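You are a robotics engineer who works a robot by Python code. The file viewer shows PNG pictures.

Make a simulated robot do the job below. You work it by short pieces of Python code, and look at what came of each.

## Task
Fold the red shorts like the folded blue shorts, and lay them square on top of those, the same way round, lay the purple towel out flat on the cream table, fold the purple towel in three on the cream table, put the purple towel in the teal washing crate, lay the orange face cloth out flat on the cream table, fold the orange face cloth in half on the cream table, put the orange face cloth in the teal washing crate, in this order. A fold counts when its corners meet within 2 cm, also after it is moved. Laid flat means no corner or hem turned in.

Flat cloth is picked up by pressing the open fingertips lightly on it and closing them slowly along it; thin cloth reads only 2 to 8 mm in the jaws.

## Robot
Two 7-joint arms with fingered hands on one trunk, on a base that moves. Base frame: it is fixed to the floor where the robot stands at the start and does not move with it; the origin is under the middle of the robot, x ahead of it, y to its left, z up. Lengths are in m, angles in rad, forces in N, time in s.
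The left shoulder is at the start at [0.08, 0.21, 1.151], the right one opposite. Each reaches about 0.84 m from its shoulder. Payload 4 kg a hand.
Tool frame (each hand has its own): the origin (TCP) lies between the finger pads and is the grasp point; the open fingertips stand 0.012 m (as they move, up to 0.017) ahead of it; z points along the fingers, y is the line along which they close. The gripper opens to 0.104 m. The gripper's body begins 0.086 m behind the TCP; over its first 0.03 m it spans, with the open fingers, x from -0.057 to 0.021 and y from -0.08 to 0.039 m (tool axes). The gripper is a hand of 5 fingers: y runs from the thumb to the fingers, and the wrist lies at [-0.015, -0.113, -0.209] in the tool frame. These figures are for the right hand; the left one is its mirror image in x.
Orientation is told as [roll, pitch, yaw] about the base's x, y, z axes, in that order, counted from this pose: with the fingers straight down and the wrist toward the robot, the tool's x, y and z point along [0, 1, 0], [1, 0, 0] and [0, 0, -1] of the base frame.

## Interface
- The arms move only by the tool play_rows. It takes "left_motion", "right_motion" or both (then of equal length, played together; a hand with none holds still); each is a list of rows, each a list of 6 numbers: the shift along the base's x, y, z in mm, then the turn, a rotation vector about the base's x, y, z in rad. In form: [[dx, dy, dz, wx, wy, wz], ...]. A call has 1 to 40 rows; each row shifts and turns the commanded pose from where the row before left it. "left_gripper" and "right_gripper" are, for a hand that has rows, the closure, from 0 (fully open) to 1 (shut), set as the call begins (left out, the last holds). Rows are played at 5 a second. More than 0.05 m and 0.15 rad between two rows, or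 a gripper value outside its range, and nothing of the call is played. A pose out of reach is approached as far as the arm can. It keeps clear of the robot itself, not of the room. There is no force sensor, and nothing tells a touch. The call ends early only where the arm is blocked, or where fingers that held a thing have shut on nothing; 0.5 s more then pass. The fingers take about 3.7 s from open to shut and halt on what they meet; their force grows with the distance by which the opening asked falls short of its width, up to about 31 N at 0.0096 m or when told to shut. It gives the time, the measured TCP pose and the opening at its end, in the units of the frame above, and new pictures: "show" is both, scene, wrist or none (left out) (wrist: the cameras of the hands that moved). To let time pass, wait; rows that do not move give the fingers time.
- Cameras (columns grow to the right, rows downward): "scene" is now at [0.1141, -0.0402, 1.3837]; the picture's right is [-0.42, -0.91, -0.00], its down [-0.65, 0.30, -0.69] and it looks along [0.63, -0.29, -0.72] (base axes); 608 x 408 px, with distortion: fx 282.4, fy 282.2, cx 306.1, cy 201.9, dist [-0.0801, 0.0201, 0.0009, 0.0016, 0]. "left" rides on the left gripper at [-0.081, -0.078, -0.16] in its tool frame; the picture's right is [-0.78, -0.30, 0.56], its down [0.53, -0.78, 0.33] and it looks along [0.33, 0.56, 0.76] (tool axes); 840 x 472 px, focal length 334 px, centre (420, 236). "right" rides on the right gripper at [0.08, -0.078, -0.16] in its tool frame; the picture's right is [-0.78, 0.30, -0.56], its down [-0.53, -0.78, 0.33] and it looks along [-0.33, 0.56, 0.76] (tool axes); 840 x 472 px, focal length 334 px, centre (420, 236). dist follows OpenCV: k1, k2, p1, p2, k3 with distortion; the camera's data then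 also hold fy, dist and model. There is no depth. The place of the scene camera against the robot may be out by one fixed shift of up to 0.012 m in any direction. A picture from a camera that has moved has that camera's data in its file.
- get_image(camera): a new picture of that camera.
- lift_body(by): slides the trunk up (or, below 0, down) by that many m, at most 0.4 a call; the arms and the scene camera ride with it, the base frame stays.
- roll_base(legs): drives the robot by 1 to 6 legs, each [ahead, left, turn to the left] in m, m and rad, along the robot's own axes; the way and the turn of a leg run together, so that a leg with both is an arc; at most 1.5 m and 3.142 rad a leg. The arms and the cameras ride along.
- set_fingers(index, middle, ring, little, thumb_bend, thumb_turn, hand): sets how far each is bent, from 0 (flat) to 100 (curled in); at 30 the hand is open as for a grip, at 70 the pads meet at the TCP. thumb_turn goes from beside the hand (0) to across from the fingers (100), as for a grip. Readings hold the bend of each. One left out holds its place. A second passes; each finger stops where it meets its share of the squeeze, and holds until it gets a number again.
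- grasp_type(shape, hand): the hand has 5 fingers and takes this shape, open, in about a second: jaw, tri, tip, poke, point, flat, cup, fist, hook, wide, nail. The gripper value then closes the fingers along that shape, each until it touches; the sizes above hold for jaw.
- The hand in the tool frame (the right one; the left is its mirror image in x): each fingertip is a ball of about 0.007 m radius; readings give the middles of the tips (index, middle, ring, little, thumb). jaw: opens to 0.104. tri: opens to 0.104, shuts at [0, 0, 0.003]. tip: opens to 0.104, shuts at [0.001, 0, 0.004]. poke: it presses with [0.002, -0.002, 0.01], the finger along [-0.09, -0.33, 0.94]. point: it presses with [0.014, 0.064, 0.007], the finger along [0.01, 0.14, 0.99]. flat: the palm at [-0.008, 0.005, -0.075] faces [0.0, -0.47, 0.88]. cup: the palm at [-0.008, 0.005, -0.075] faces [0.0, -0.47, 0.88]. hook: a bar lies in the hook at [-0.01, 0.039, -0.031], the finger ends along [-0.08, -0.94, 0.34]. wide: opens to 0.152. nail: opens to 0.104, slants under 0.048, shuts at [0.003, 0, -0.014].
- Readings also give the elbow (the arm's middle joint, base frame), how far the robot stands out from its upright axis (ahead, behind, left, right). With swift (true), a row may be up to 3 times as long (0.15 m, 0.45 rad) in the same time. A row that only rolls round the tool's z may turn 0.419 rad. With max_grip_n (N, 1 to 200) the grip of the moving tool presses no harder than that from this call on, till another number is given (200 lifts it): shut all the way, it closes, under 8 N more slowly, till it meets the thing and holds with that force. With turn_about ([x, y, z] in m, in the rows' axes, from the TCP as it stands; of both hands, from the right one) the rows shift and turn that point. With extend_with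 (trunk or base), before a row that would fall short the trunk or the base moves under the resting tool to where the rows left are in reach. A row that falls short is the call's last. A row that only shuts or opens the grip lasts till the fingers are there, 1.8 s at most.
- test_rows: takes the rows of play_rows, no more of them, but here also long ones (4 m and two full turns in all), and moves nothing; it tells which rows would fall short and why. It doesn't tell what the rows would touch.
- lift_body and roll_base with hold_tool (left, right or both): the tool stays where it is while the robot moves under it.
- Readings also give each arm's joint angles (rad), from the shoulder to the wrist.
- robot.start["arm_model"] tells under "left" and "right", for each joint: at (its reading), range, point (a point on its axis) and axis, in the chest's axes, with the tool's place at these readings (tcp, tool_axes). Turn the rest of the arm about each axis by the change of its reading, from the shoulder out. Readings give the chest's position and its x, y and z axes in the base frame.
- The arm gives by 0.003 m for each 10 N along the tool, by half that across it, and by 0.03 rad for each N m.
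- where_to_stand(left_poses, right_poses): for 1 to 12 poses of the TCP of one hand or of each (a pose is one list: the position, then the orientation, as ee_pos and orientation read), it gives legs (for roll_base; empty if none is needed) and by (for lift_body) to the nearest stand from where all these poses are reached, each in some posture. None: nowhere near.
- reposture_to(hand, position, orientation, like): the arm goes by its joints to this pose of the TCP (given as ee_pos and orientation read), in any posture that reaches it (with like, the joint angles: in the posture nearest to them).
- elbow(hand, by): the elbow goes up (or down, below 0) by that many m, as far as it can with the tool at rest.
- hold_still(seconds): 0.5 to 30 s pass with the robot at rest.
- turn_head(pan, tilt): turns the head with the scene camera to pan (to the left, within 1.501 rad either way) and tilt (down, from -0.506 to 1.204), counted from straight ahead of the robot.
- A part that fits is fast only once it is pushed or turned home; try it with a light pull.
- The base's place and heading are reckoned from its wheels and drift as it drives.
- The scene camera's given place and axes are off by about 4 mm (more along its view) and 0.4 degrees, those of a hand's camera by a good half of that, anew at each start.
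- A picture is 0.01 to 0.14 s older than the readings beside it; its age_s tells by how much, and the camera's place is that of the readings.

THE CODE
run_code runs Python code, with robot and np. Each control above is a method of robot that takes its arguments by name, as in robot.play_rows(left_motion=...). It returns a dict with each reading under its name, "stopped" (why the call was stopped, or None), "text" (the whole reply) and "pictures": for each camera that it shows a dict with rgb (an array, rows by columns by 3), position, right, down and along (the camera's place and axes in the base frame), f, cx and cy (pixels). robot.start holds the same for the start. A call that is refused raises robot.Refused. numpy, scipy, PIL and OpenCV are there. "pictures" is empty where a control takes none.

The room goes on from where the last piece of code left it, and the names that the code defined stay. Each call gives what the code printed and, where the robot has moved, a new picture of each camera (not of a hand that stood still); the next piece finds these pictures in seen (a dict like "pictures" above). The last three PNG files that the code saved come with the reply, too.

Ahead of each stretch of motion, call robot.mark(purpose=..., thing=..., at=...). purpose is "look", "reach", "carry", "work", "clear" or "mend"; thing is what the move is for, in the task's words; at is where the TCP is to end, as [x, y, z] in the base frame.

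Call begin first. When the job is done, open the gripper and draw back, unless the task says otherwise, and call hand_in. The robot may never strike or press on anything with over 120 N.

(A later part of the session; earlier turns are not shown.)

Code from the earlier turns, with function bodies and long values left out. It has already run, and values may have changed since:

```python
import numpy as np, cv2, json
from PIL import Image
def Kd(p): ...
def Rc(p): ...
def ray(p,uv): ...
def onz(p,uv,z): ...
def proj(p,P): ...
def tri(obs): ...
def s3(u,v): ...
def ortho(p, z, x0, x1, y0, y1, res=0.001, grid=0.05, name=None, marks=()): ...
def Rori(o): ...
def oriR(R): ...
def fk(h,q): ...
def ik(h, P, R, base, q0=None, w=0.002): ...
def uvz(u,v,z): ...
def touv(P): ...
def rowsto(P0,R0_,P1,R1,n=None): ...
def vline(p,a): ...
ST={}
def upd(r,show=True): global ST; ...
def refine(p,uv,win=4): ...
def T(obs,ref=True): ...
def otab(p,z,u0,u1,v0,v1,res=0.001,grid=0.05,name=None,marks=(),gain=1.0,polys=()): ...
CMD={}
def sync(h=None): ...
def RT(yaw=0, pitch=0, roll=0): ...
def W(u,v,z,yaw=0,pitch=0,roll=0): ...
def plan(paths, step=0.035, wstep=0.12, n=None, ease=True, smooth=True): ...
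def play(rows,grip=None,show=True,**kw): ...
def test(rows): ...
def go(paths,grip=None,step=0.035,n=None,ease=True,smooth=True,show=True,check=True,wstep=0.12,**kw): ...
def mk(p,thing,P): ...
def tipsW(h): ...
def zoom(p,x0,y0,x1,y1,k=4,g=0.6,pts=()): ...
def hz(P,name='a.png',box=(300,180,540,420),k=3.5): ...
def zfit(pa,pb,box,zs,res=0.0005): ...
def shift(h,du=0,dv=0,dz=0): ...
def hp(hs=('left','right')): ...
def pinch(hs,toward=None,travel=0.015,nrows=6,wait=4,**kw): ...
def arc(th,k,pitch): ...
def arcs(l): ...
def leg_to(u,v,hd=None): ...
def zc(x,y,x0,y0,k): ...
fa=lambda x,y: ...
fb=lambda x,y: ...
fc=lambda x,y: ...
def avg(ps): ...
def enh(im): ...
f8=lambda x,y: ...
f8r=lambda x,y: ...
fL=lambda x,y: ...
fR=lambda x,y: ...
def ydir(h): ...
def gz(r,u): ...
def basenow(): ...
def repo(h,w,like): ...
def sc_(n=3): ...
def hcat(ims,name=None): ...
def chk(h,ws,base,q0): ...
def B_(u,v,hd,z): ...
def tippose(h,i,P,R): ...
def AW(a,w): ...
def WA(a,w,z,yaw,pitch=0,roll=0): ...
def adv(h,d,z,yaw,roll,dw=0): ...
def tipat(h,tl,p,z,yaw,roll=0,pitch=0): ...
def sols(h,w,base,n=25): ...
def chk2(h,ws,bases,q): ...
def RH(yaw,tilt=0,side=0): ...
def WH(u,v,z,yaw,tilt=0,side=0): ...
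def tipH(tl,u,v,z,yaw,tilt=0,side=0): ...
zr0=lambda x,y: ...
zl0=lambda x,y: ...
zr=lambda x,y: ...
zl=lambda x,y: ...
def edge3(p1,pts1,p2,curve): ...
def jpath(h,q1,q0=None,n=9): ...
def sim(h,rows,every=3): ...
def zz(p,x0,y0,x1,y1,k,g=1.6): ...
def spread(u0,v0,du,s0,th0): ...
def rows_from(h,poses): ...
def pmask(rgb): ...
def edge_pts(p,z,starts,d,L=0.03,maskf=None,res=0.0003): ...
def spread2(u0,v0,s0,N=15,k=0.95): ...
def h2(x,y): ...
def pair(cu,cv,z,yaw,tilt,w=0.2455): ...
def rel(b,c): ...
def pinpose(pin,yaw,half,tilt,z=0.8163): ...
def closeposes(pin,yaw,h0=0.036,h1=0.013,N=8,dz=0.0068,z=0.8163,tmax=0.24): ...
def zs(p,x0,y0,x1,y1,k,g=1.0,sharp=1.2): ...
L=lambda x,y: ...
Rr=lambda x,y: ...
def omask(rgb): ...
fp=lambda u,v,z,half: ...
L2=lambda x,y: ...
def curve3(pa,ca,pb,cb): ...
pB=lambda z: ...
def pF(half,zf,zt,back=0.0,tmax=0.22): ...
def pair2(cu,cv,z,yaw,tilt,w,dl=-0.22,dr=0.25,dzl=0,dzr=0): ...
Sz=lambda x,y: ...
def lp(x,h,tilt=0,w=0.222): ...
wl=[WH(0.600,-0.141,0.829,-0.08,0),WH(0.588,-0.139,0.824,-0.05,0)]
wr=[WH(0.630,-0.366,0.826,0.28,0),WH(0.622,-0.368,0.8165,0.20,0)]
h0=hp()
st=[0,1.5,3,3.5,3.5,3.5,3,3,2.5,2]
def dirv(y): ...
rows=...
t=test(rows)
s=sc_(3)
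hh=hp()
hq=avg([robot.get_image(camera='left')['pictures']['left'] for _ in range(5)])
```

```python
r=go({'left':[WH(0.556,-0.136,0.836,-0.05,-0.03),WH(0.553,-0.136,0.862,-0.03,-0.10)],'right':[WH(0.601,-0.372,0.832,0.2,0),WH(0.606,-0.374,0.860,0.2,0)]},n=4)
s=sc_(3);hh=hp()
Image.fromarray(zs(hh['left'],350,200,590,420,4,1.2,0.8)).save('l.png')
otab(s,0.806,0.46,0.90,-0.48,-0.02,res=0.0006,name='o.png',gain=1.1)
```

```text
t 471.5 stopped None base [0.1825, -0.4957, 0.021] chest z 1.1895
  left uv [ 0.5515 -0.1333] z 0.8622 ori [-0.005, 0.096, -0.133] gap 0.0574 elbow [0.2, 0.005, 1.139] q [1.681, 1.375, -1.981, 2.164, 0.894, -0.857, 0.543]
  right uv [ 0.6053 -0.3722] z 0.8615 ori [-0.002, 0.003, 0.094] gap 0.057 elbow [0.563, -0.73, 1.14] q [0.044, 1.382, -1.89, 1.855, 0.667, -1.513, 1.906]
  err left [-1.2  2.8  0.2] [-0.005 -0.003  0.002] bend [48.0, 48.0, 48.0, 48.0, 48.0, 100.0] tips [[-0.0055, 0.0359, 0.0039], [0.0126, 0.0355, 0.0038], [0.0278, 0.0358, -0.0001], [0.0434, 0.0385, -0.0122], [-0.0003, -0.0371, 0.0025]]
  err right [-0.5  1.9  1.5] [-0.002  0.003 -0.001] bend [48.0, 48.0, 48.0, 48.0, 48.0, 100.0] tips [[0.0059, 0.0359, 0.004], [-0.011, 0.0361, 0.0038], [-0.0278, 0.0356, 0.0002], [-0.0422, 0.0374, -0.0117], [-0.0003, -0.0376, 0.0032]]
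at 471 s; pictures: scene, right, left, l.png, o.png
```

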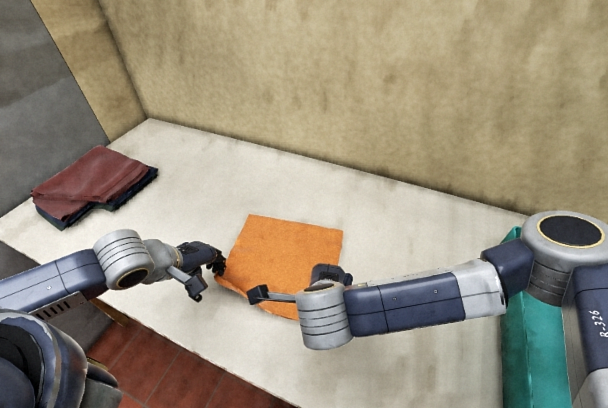

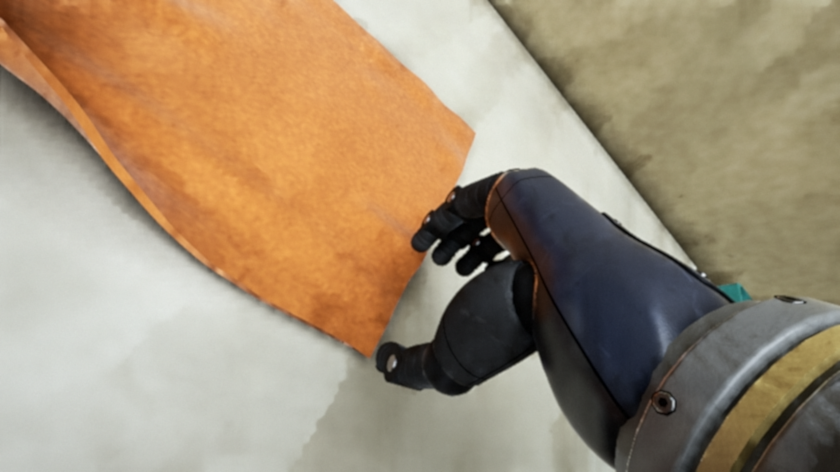

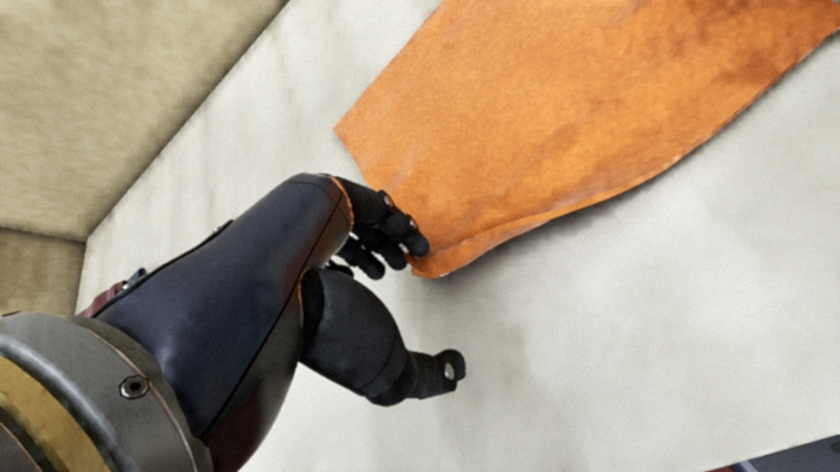

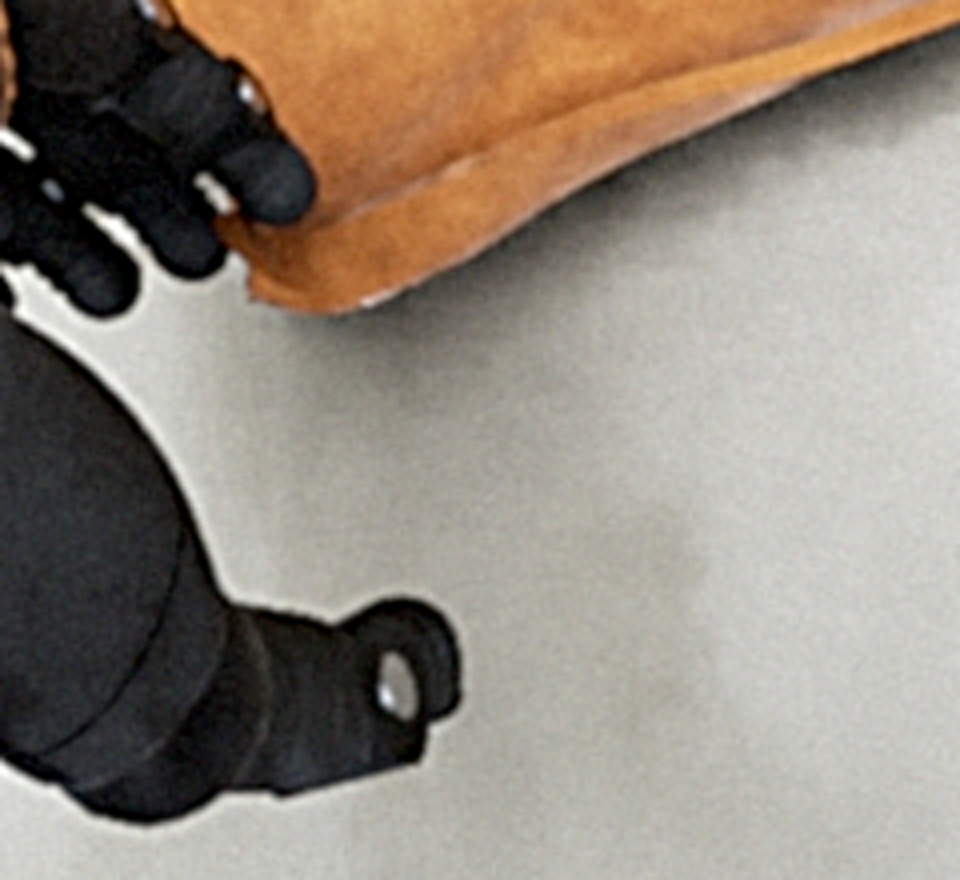

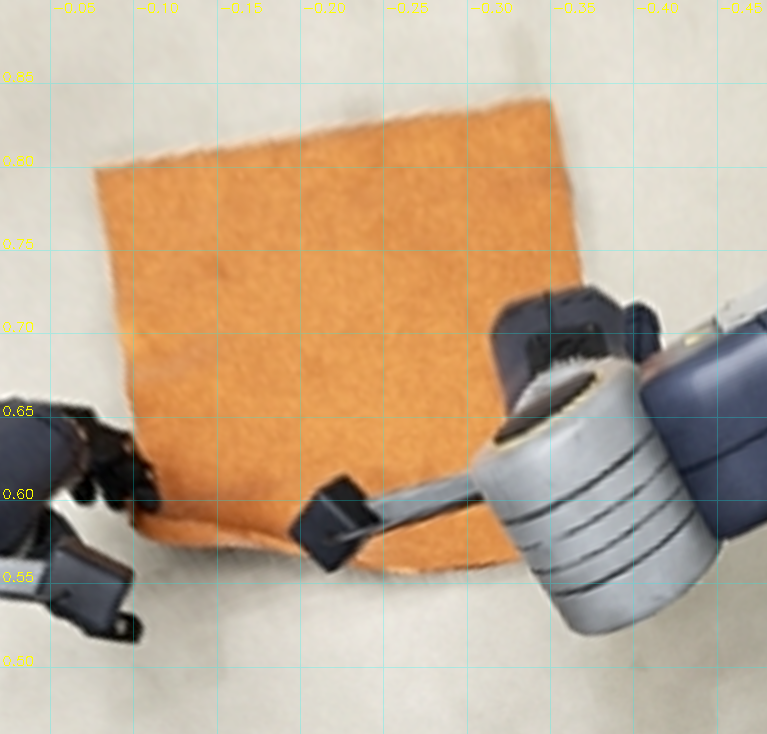

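```python
mk('work','orange face cloth',uvz(0.49,-0.095,0.862))
r=robot.roll_base(legs=[leg_to(0.17,-0.44,0.13)]);upd(r);sync();print(r['stopped'])
s=sc_(3);hh=hp()
otab(s,0.806,0.46,0.90,-0.48,-0.02,res=0.0006,name='o.png',gain=1.1)
a=otab(hh['left'],0.805,0.48,0.88,-0.42,-0.04,res=0.0006,grid=0.02,gain=1.1)
b=otab(hh['right'],0.805,0.48,0.88,-0.42,-0.04,res=0.0006,grid=0.02,gain=1.1)
Image.fromarray(np.hstack([a,b])).save('o2.png')
```

```text
t 475.2 stopped stopped in leg 1: the robot was blocked (the scanner: something stands in the base's way); the commanded pose is now the measured one base [0.1384, -0.4698, 0.028] chest z 1.1895
  left uv [ 0.5088 -0.1112] z 0.8624 ori [-0.005, 0.094, -0.133] gap 0.0574 elbow [0.16, 0.032, 1.139] q [1.679, 1.375, -1.979, 2.166, 0.894, -0.859, 0.543]
  right uv [ 0.5625 -0.3498] z 0.8613 ori [-0.002, 0.003, 0.094] gap 0.057 elbow [0.523, -0.704, 1.139] q [0.044, 1.382, -1.892, 1.855, 0.667, -1.513, 1.906]
stopped in leg 1: the robot was blocked (the scanner: something stands in the base's way); the commanded pose is now the measured one
at 475 s; pictures: scene, right, left, o.png, o2.png
```

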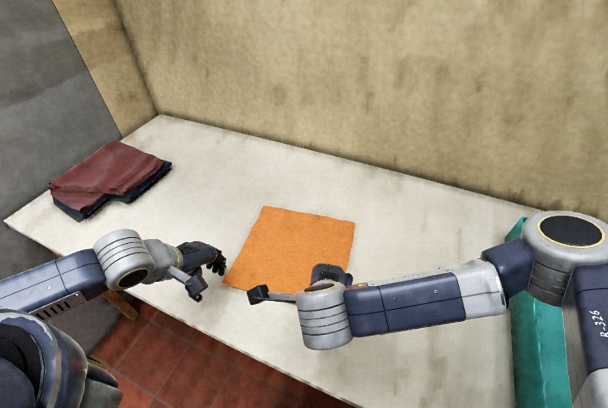

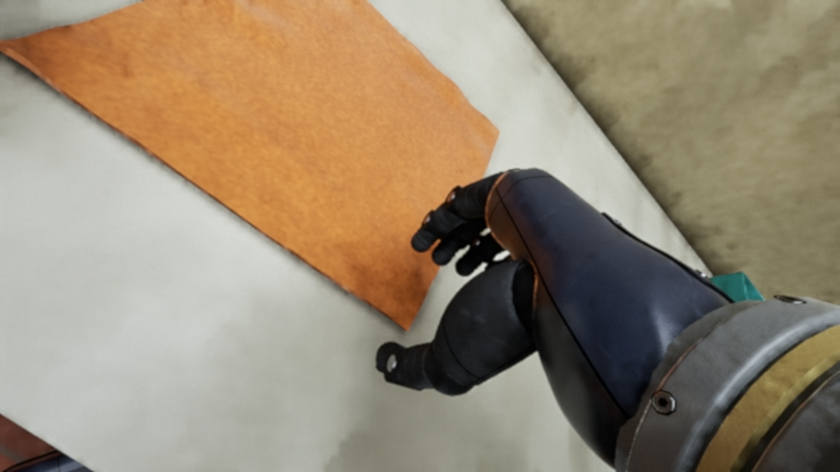

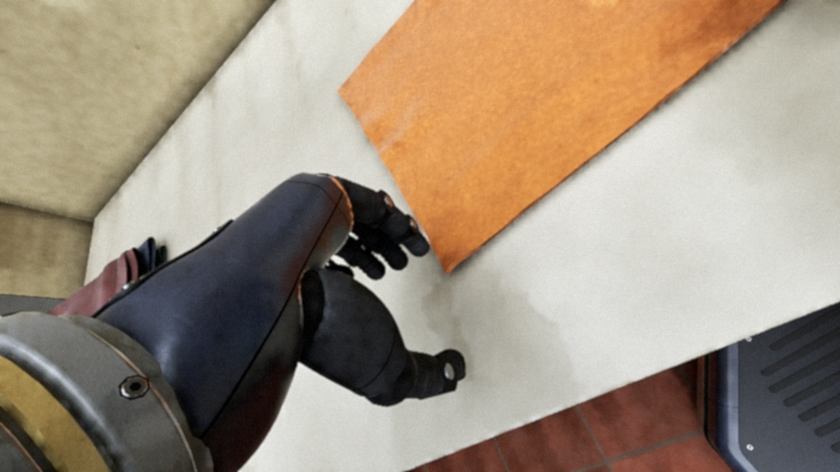

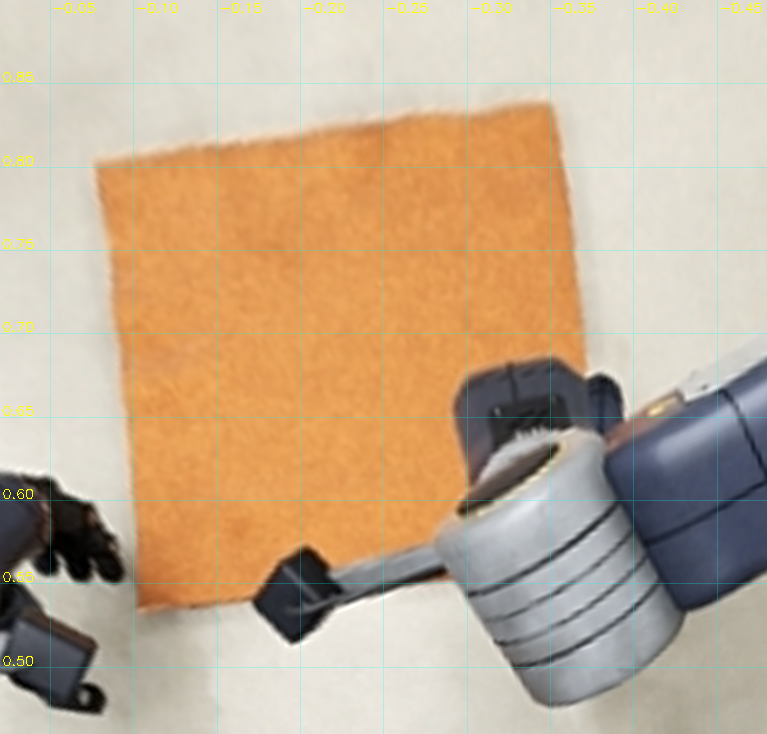

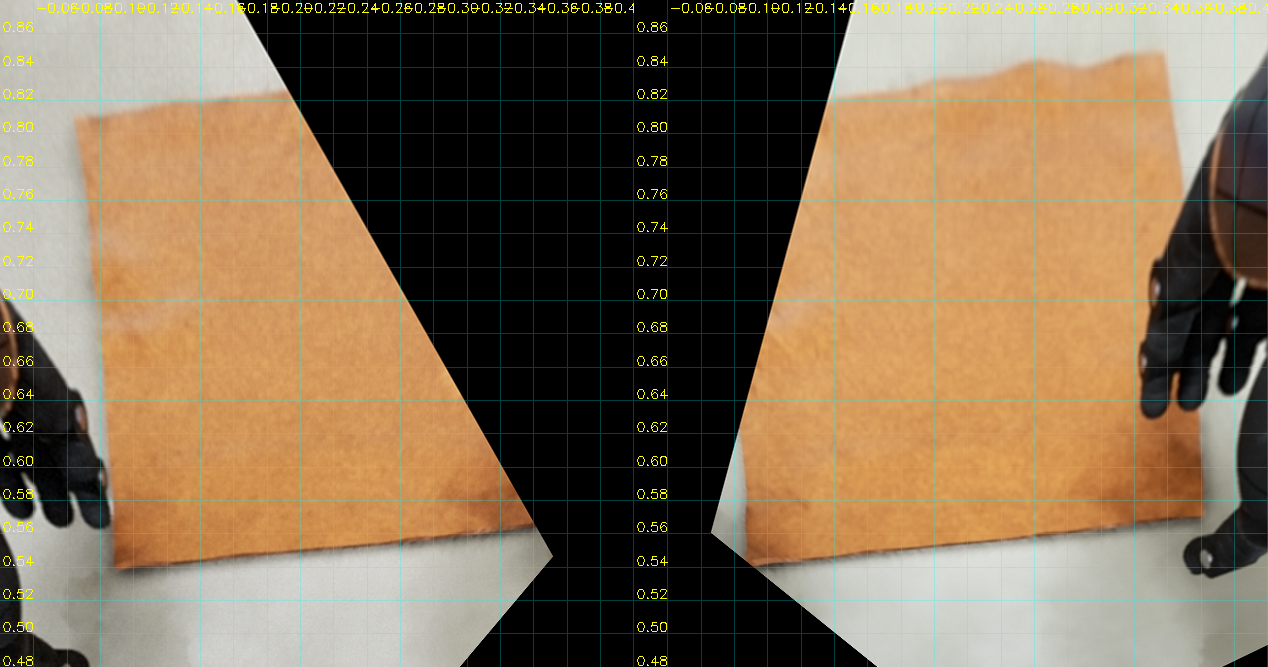

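```python
HQ={h:avg([robot.get_image(camera=h)['pictures'][h] for _ in range(4)]) for h in('left','right')}
Image.fromarray(zs(HQ['left'],320,0,560,290,4,1.0,0.8)).save('l.png')
Image.fromarray(zs(HQ['right'],330,0,520,190,5,1.0,0.8)).save('r.png')
Image.fromarray(zs(s,210,195,370,305,8,1.0,0.8)).save('s.png')
E=lambda h,z,st,d,L=0.015: edge_pts(HQ[h] if h!='s' else s,z,st,d,L,omask)
print('near L',E('left',0.803,[(0.542+0.11*(-0.11-v),v) for v in(-0.118,-0.13,-0.15,-0.2,-0.25,-0.3)],(1,0)))
print('near R',E('right',0.803,[(0.542+0.11*(-0.11-v),v) for v in(-0.15,-0.2,-0.25,-0.3,-0.35,-0.37)],(1,0)))
print('side L',E('left',0.806,[(u,-0.108+0.085*(u-0.54)) for u in(0.55,0.60,0.64,0.68,0.72,0.76,0.795)],(0,-1),0.012))
print('side R',E('right',0.806,[(u,-0.381+0.085*(u-0.57)) for u in(0.58,0.60,0.62,0.80,0.83)],(0,1),0.012))
print('far L',E('left',0.806,[(0.81,v) for v in(-0.095,-0.12,-0.15,-0.18)],(-1,0),0.025))
print('far R',E('right',0.806,[(0.84,v) for v in(-0.18,-0.22,-0.26,-0.3,-0.33,-0.35)],(-1,0),0.025))
print('far S',E('s',0.806,[(0.82,v) for v in(-0.095,-0.12,-0.15,-0.18,-0.22,-0.26,-0.3,-0.33,-0.345)],(-1,0),0.035))
print('near S',E('s',0.803,[(0.54,v) for v in(-0.118,-0.13,-0.15)],(1,0),0.025))
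```

```text
near L [[0.5402, -0.118], [0.5415, -0.13], [0.5431, -0.15], [0.5483, -0.2], [0.5529, -0.25], [0.5575, -0.3]]
near R [[0.5455, -0.15], [0.551, -0.2], [0.5559, -0.25], [0.5614, -0.3], [0.5681, -0.35], [0.5703, -0.37]]
side L [[0.55, -0.1086], [0.6, -0.0984], [0.64, -0.1037], [0.68, -0.0994], [0.72, -0.0954], [0.76, -0.0923], [0.795, -0.0869]]
side R [[0.58, -0.3808], [0.6, -0.3796], [0.62, -0.3786], [0.8, -0.3641], [0.83, -0.3595]]
far L [[0.8083, -0.095], [0.8116, -0.12], [0.817, -0.15], [0.82, -0.18]]
far R [[0.8218, -0.18], [0.8293, -0.22], [0.835, -0.26], [0.8377, -0.3], [0.8434, -0.33], [0.8455, -0.35]]
far S [[0.8043, -0.095], [0.8085, -0.12], [0.8127, -0.15], [0.816, -0.18], [0.8229, -0.22], [0.8292, -0.26], [0.831, -0.3], [0.8367, -0.33], [0.8376, -0.345]]
near S [[0.5366, -0.118], [0.5369, -0.13], [0.539, -0.15]]
at 475 s; pictures: l.png, r.png, s.png
```

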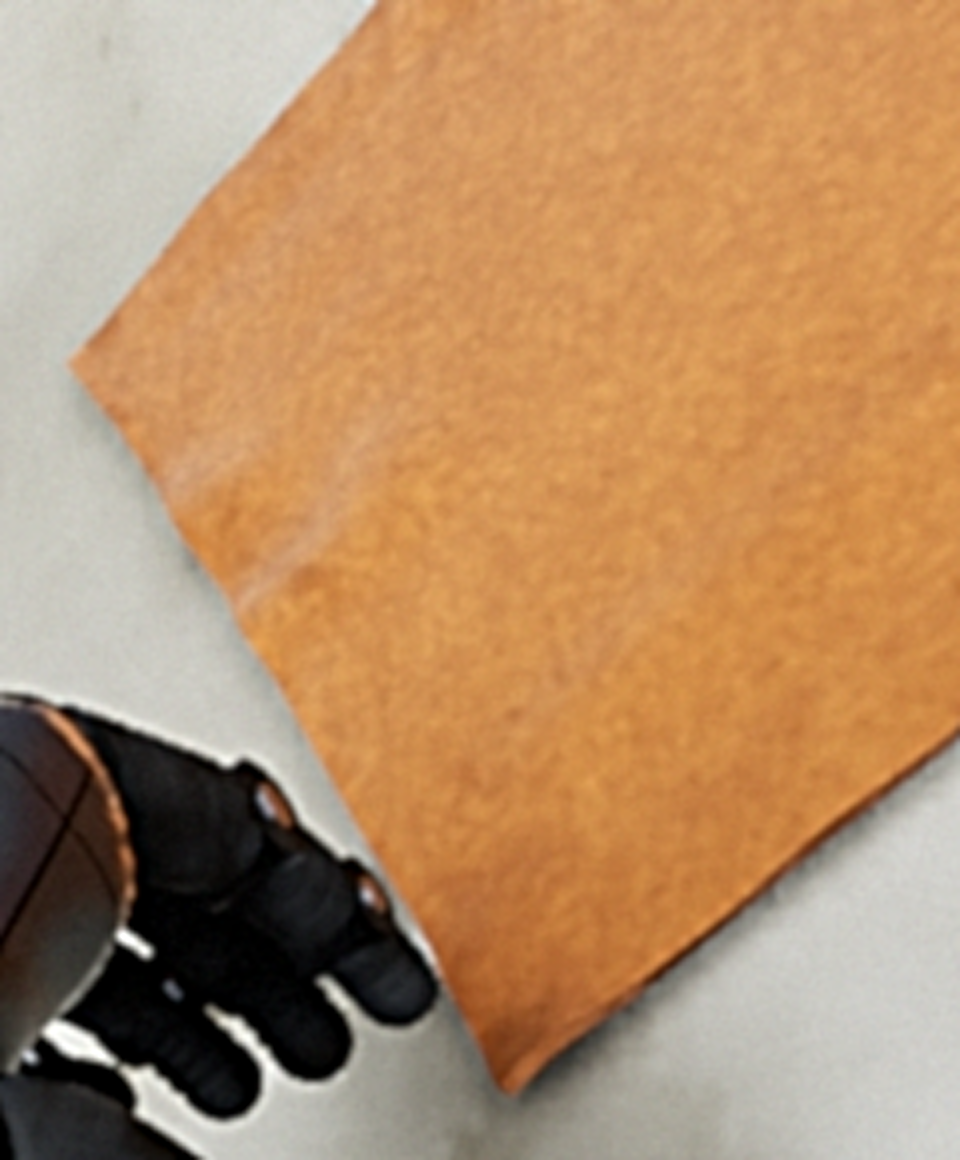

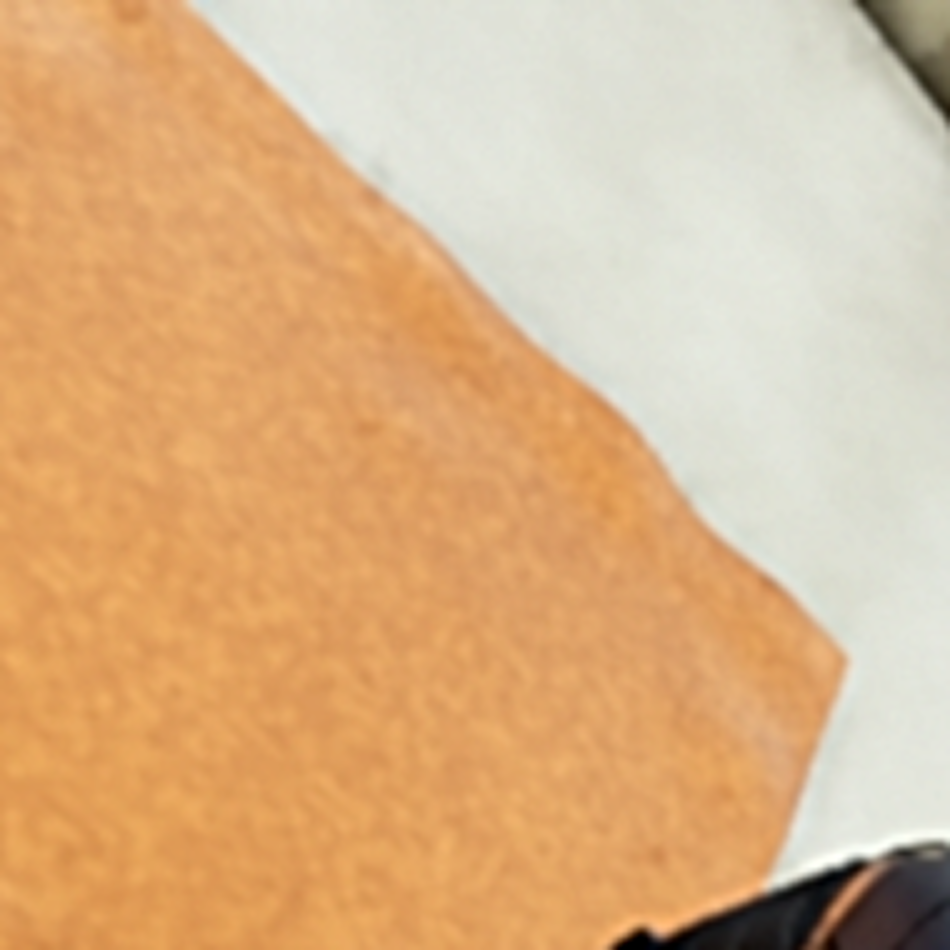

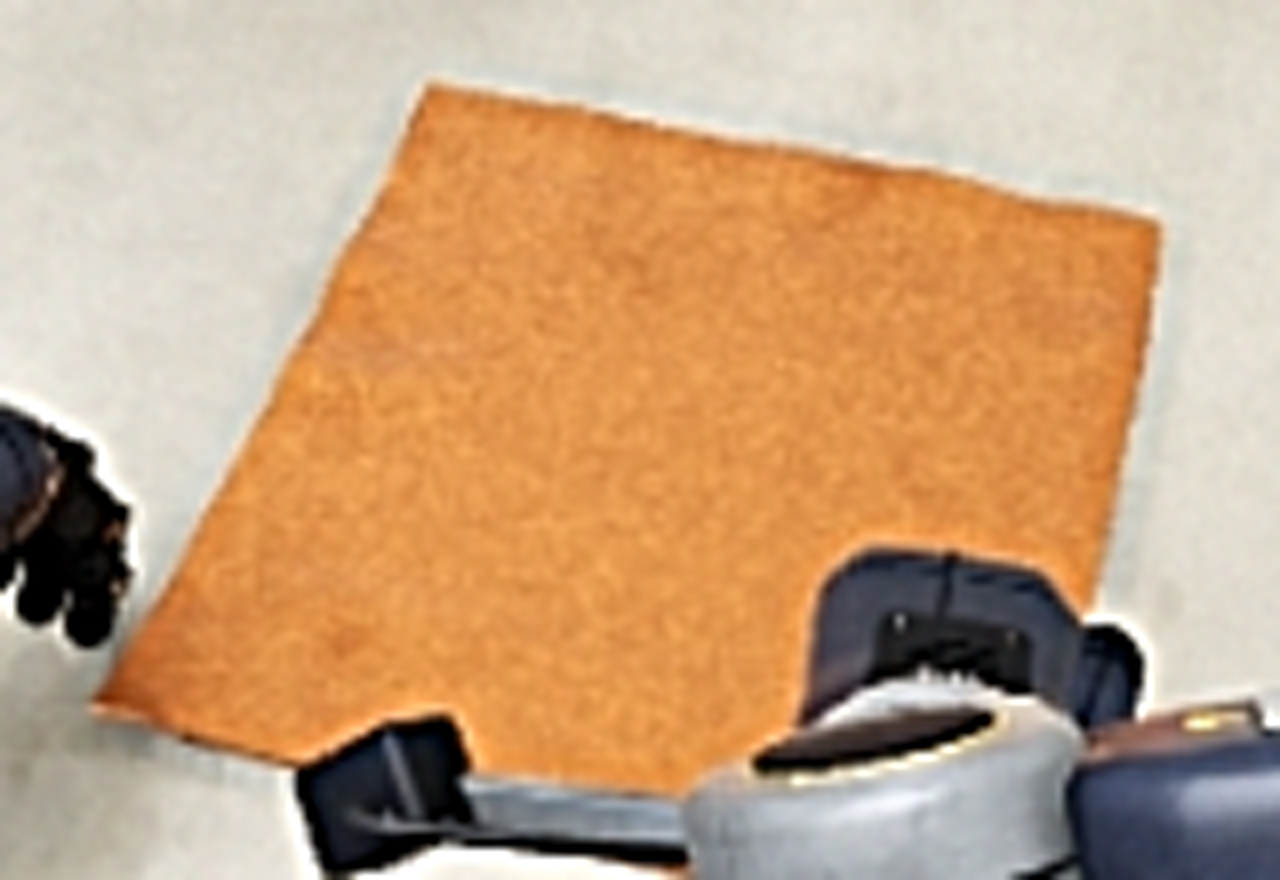

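```python
S_flat=s
psi=0.095
yl,yr=psi-0.04,psi+0.04
tl=(0.5487,-0.1315);tr=(0.5760,-0.3595)
def thp(p,yaw,z,half=0.030,tilt=0.03): return tipH((0,-half,0.003),p[0],p[1],z,yaw,tilt)
mk('reach','orange face cloth',thp(tl,yl,0.8095)[0])
r=go({'left':[thp(tl,yl,0.838),thp(tl,yl,0.823)],'right':[thp(tr,yr,0.838),thp(tr,yr,0.823)]},grip={'left':0.57,'right':0.57},n=7,show=False)
print(ST['left_finger_gap'],ST['right_finger_gap'])
e={h:touv(np.array(ST[h+'_ee_pos'])-CMD[h][0]) for h in('left','right')};print(e)
tl=(tl[0]-e['left'][0]*0.7,tl[1]-e['left'][1]*0.7);tr=(tr[0]-e['right'][0]*0.7,tr[1]-e['right'][1]*0.7)
r=go({'left':[thp(tl,yl,0.8092)],'right':[thp(tr,yr,0.8092)]},n=3)
for h in('left','right'): print(h,[ (touv(t).round(4).tolist(),round(t[2],4)) for t in tipsW(h)])
hh=hp()
Image.fromarray(np.hstack([zs(hh['left'],350,200,550,430,3,1.2,0.6),zs(hh['right'],290,200,490,430,3,1.2,0.6)])).save('z.png')
```

```text
0.0427 0.0451
{'left': array([ 0.0005, -0.0001]), 'right': array([0.    , 0.0002])}
t 478.0 stopped None base [0.1384, -0.4698, 0.028] chest z 1.1905
  left uv [ 0.5782 -0.1302] z 0.8151 ori [0.0, -0.03, -0.051] gap 0.043 elbow [0.205, 0.012, 1.062] q [1.524, 1.098, -2.021, 1.984, 0.497, -0.852, 0.756]
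  right uv [ 0.6058 -0.3554] z 0.8145 ori [0.004, -0.03, 0.031] gap 0.0455 elbow [0.517, -0.713, 1.116] q [0.077, 1.295, -1.974, 1.696, 0.546, -1.396, 1.915]
  err left [-0.  -0.4  2. ] [-0.     0.    -0.001] bend [53.0, 53.0, 52.0, 53.0, 54.0, 100.0] tips [[-0.0063, 0.0293, 0.0041], [0.0104, 0.0286, 0.0035], [0.0275, 0.0303, 0.0005], [0.0435, 0.0319, -0.0116], [-0.0002, -0.0293, 0.0029]]
  err right [0.2 0.2 1.4] [0.004 0.    0.001] bend [53.0, 53.0, 53.0, 52.0, 52.0, 100.0] tips [[0.0062, 0.0292, 0.0036], [-0.0113, 0.0287, 0.003], [-0.0284, 0.0297, 0.0001], [-0.0421, 0.0314, -0.0117], [0.0004, -0.0294, 0.0029]]
left [([0.6079, -0.1349], np.float64(0.8119)), ([0.6063, -0.1183], np.float64(0.8125)), ([0.607, -0.1011], np.float64(0.8155)), ([0.6074, -0.0851], np.float64(0.8277)), ([0.5491, -0.132], np.float64(0.8113))]
right [([0.634, -0.3452], np.float64(0.8118)), ([0.6358, -0.3626], np.float64(0.8123)), ([0.6391, -0.3795], np.float64(0.8152)), ([0.6422, -0.3929], np.float64(0.827)), ([0.5767, -0.3589], np.float64(0.8107))]
at 478 s; pictures: scene, right, left, z.png
```

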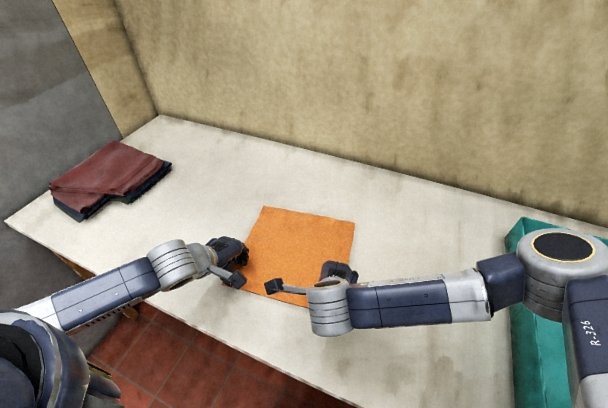

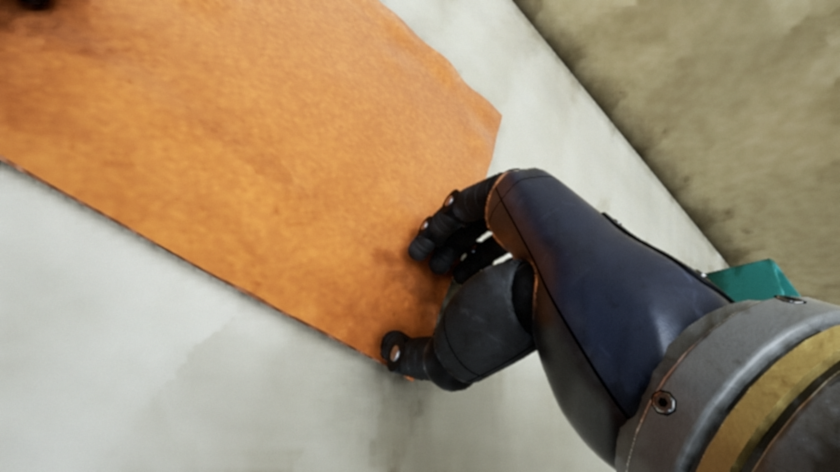

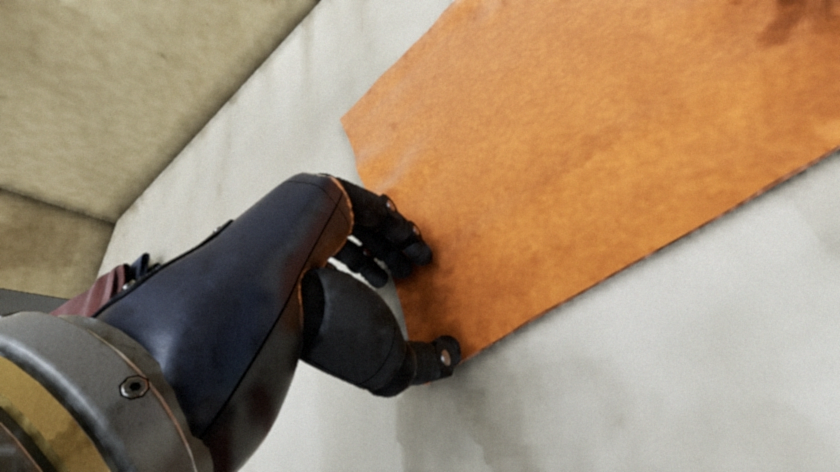

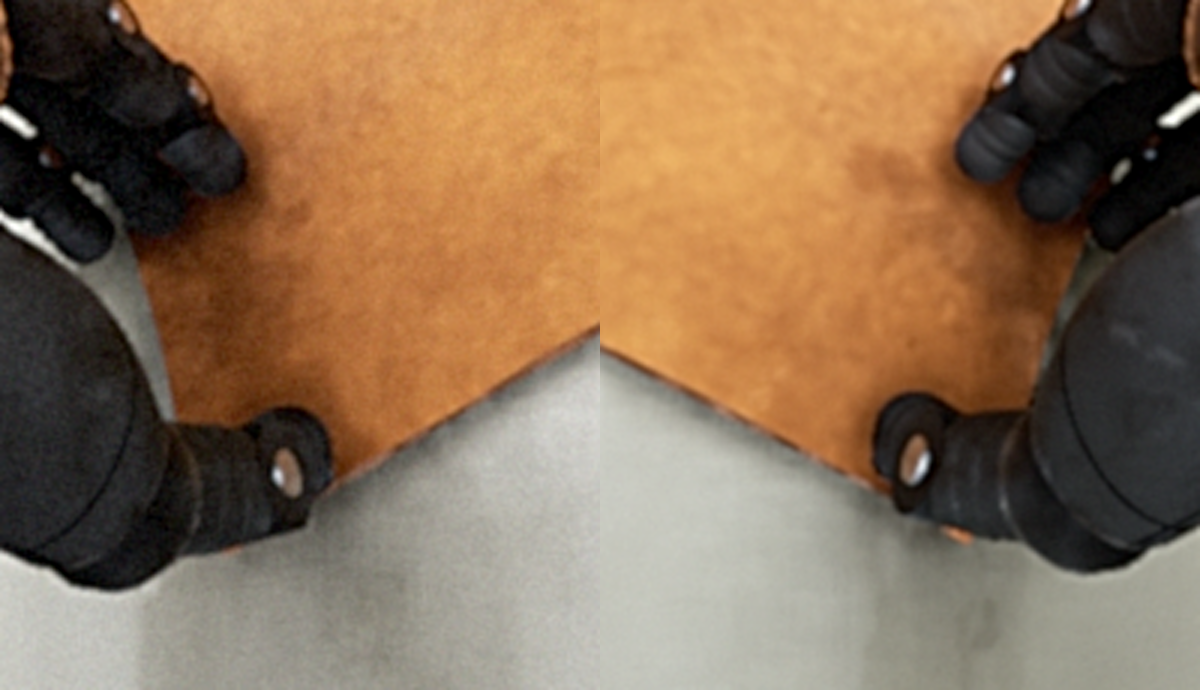

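```python
r=pinch(['left','right'],'fingers',0.016,6,3,show=False)
h1=hp()
print([ (touv(t).round(4).tolist(),round(t[2],4)) for t in tipsW('left')[:2]+0],[ (touv(t).round(4).tolist(),round(t[2],4)) for t in tipsW('right')[:2]])
mk('work','orange face cloth',uvz(0.745,-0.112,0.83))
P0={h:touv(CMD[h][0]).copy() for h in('left','right')};print(P0)
def fp2(x,z,tilt=0,spread=0.0):
    d=np.array([np.cos(0.088),np.sin(0.088)]);n_=np.array([-d[1],d[0]])
    a=P0['left']+d*x+n_*spread;b=P0['right']+d*x-n_*spread
    return WH(a[0],a[1],z,yl,tilt),WH(b[0],b[1],z,yr,tilt)
ps=[fp2(0.012,0.845,0.02),fp2(0.045,0.875)]
r=go({'left':[p[0] for p in ps],'right':[p[1] for p in ps]},step=0.016,show=False)
s=sc_(2);hh=hp()
Image.fromarray(np.hstack([zs(h1['left'],350,220,550,400,3,1.2,0.6),zs(h1['right'],290,220,490,400,3,1.2,0.6)])).save('z.png')
otab(s,0.806,0.5,0.90,-0.44,-0.04,res=0.0006,name='o.png',gain=1.1)
```

```text
[([0.5985, -0.1352], np.float64(0.8112)), ([0.5976, -0.1189], np.float64(0.812))] [([0.6259, -0.3469], np.float64(0.8106)), ([0.6274, -0.3625], np.float64(0.8107))]
{'left': array([ 0.5942, -0.1289]), 'right': array([ 0.6215, -0.3535])}
at 482 s; pictures: scene, right, left, z.png, o.png
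```

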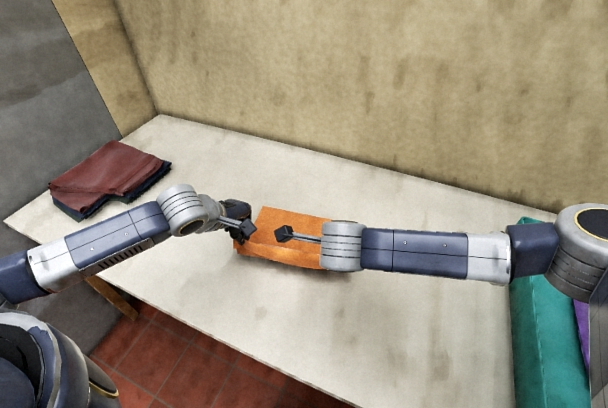

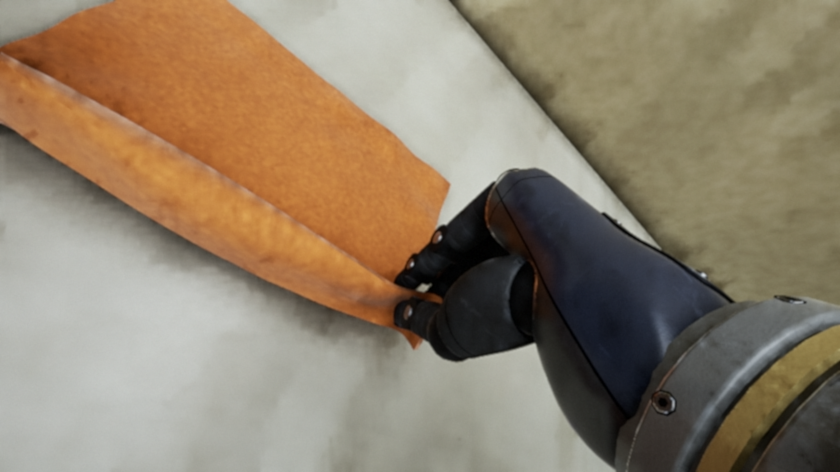

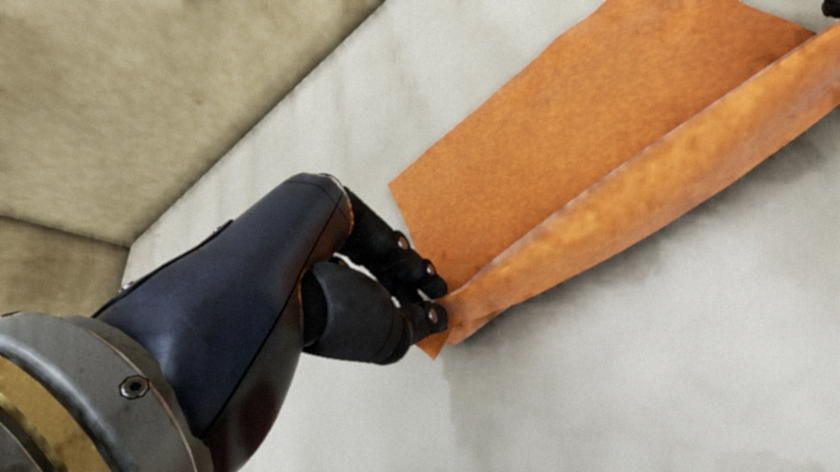

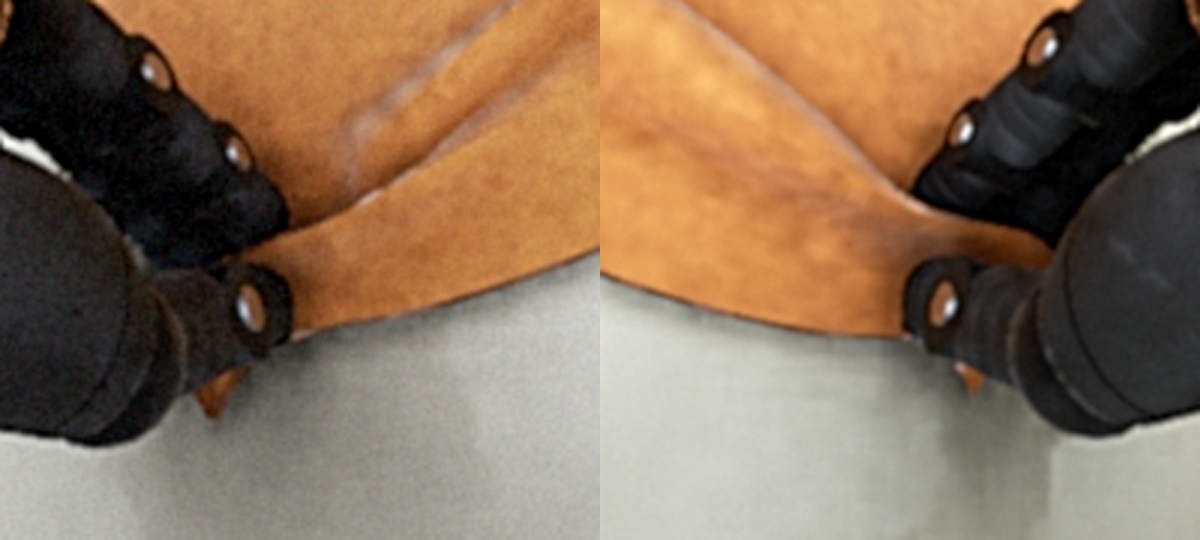

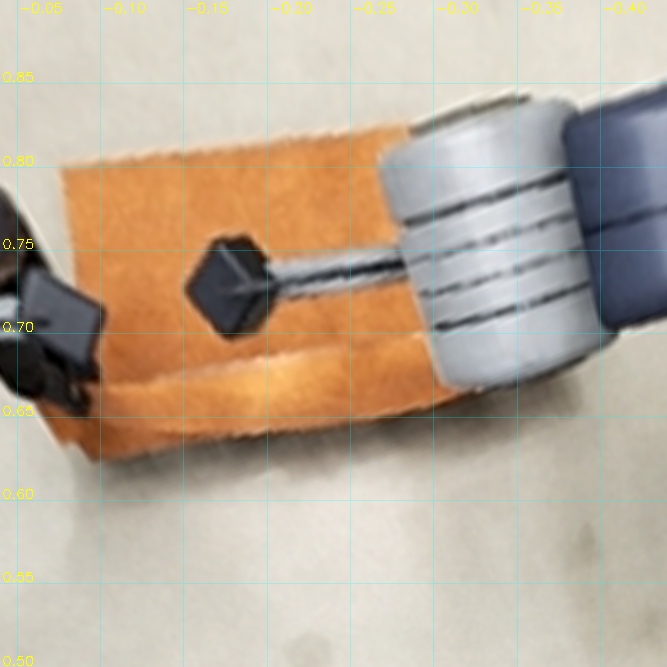

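```python
fl=touv(onz(hh['left'],(388,185),0.806));fr=touv(onz(hh['right'],(451,184),0.806));print(fl,fr)
xe=np.mean([fl[0]-0.003-P0['left'][0],fr[0]-0.003-P0['right'][0]])-0.072;print(xe)
ps=[fp2(0.082,0.897),fp2(xe-0.032,0.878),fp2(xe,0.846)]
r=go({'left':[p[0] for p in ps],'right':[p[1] for p in ps]},step=0.016)
s=sc_(3);hh=hp()
a=otab(hh['left'],0.808,0.64,0.88,-0.40,-0.05,res=0.0005,grid=0.02,gain=1.1)
b=otab(hh['right'],0.808,0.64,0.88,-0.40,-0.05,res=0.0005,grid=0.02,gain=1.1)
Image.fromarray(np.vstack([a,b])).save('o.png')
```

```text
[ 0.8026 -0.084 ] [ 0.8382 -0.3599]
0.13754999999999995
t 484.5 stopped None base [0.1384, -0.4698, 0.028] chest z 1.1898
  left uv [ 0.7317 -0.1163] z 0.8455 ori [-0.002, 0.003, -0.049] gap 0.0 elbow [0.35, -0.009, 1.09] q [0.988, 1.225, -1.682, 1.487, 0.874, -0.878, 0.62]
  right uv [ 0.7584 -0.3408] z 0.8455 ori [-0.002, -0.004, 0.031] gap 0.0 elbow [0.523, -0.714, 1.144] q [0.079, 1.4, -1.834, 1.241, 0.806, -1.103, 1.459]
  err left [ 0.6  0.5 -0.5] [-0.002  0.003  0.001] bend [68.0, 71.0, 72.0, 72.0, 70.0, 100.0] tips [[-0.0075, 0.0028, 0.0057], [0.0104, 0.0029, 0.0043], [0.0286, -0.0003, 0.0012], [0.0431, 0.0005, -0.0125], [0.0002, -0.0108, 0.0032]]
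  err right [-0.1  0.6 -0.5] [-0.002 -0.004  0.001] bend [68.0, 71.0, 72.0, 72.0, 68.0, 100.0] tips [[0.0056, 0.0058, 0.0049], [-0.0133, 0.0037, 0.0036], [-0.0278, 0.0003, -0.0002], [-0.0434, 0.0022, -0.0116], [-0.0006, -0.0107, 0.0021]]
at 484 s; pictures: scene, right, left, o.png
```

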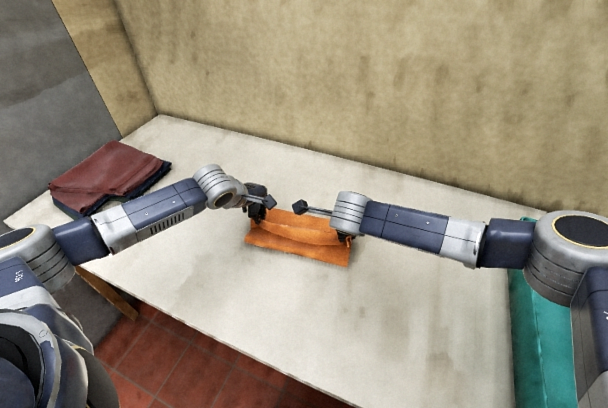

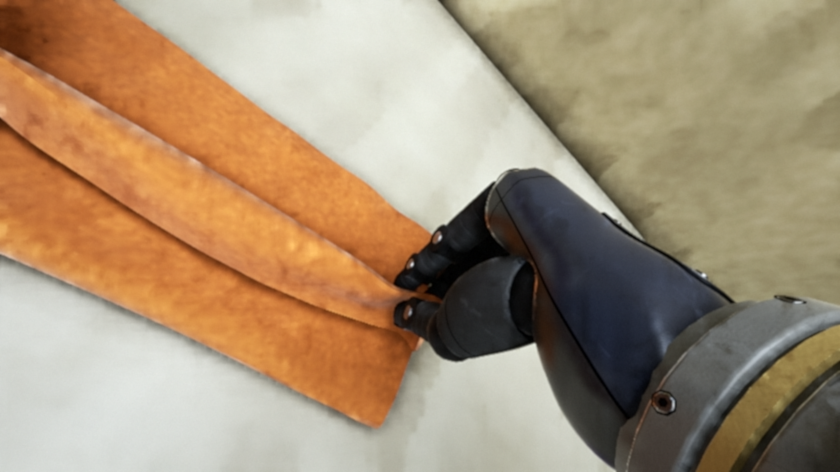

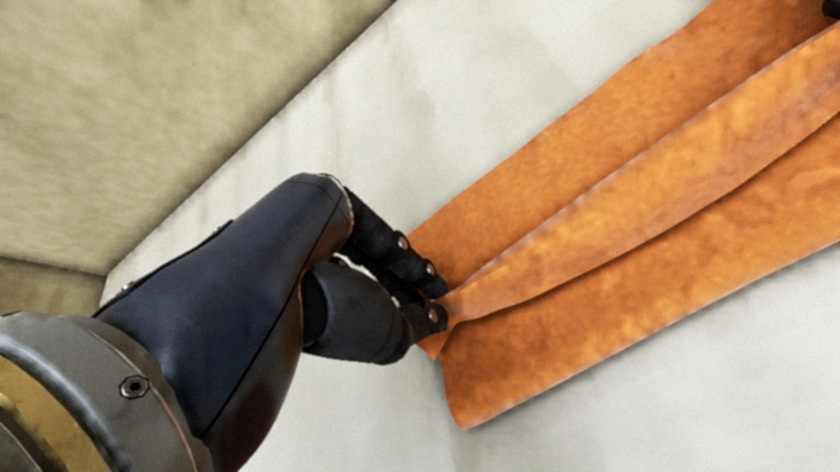

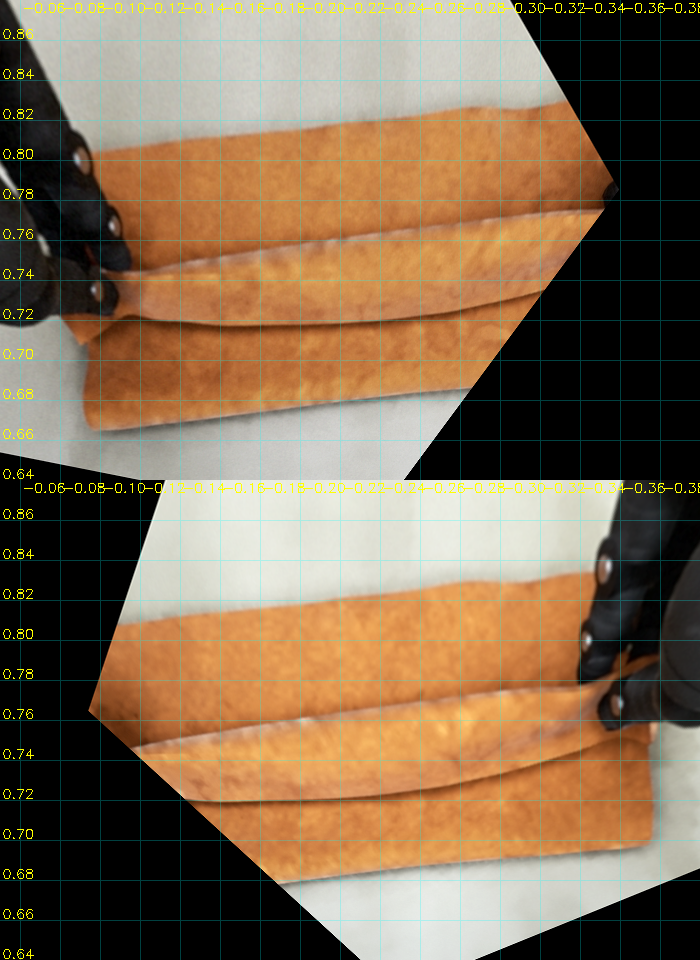

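```python
r=go({'left':[WH(0.7415,-0.1152,0.829,yl,-0.22)],'right':[WH(0.771,-0.3435,0.829,yr,-0.22)]},n=5,show=False)
h1=hp()
dv_=dirv(0.09)
rows={h:[list(np.r_[dv_*a,0,0,0]) for a in[0,0,2,3,3,3,3]] for h in('left','right')}
r=play(rows,{'left':0.72,'right':0.72})
s=sc_(3);hh=hp()
a=otab(hh['left'],0.810,0.64,0.88,-0.40,-0.05,res=0.0005,grid=0.02,gain=1.1)
b=otab(hh['right'],0.810,0.64,0.88,-0.40,-0.05,res=0.0005,grid=0.02,gain=1.1)
Image.fromarray(np.vstack([a,b])).save('o.png')
for h in('left','right'): print(h,[ (touv(t).round(4).tolist(),round(t[2],4)) for t in tipsW(h)])
```

```text
t 488.4 stopped None base [0.1384, -0.4698, 0.028] chest z 1.1904
  left uv [ 0.7557 -0.1135] z 0.829 ori [-0.004, 0.22, -0.051] gap 0.0304 elbow [0.406, -0.041, 1.106] q [0.764, 1.281, -1.632, 1.157, 1.157, -1.002, 0.412]
  right uv [ 0.785  -0.3411] z 0.8289 ori [0.002, 0.222, 0.031] gap 0.0315 elbow [0.522, -0.688, 1.13] q [-0.012, 1.358, -1.707, 0.881, 1.112, -1.087, 1.051]
  err left [0.3 0.4 0. ] [-0.004  0.    -0.   ] bend [59.0, 59.0, 59.0, 59.0, 58.0, 100.0] tips [[-0.0053, 0.0209, 0.0033], [0.0113, 0.0231, 0.0039], [0.0284, 0.0215, 0.0004], [0.0427, 0.0242, -0.0125], [-0.0002, -0.0234, 0.0036]]
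  err right [ 0.1  1.1 -0.1] [0.002 0.002 0.001] bend [59.0, 59.0, 59.0, 59.0, 57.0, 100.0] tips [[0.006, 0.022, 0.0037], [-0.0115, 0.0215, 0.0037], [-0.0268, 0.0222, -0.0007], [-0.0423, 0.0241, -0.0132], [-0.0006, -0.0222, 0.0025]]
left [([0.7756, -0.1178], np.float64(0.8212)), ([0.7767, -0.1011], np.float64(0.8201)), ([0.775, -0.084], np.float64(0.8238)), ([0.7796, -0.0694], np.float64(0.8358)), ([0.7321, -0.115], np.float64(0.8306))]
right [([0.8046, -0.3324], np.float64(0.8205)), ([0.8065, -0.3498], np.float64(0.8205)), ([0.8102, -0.3647], np.float64(0.8246)), ([0.8169, -0.3795], np.float64(0.8364)), ([0.7631, -0.3447], np.float64(0.8313))]
at 488 s; pictures: scene, right, left, o.png
```

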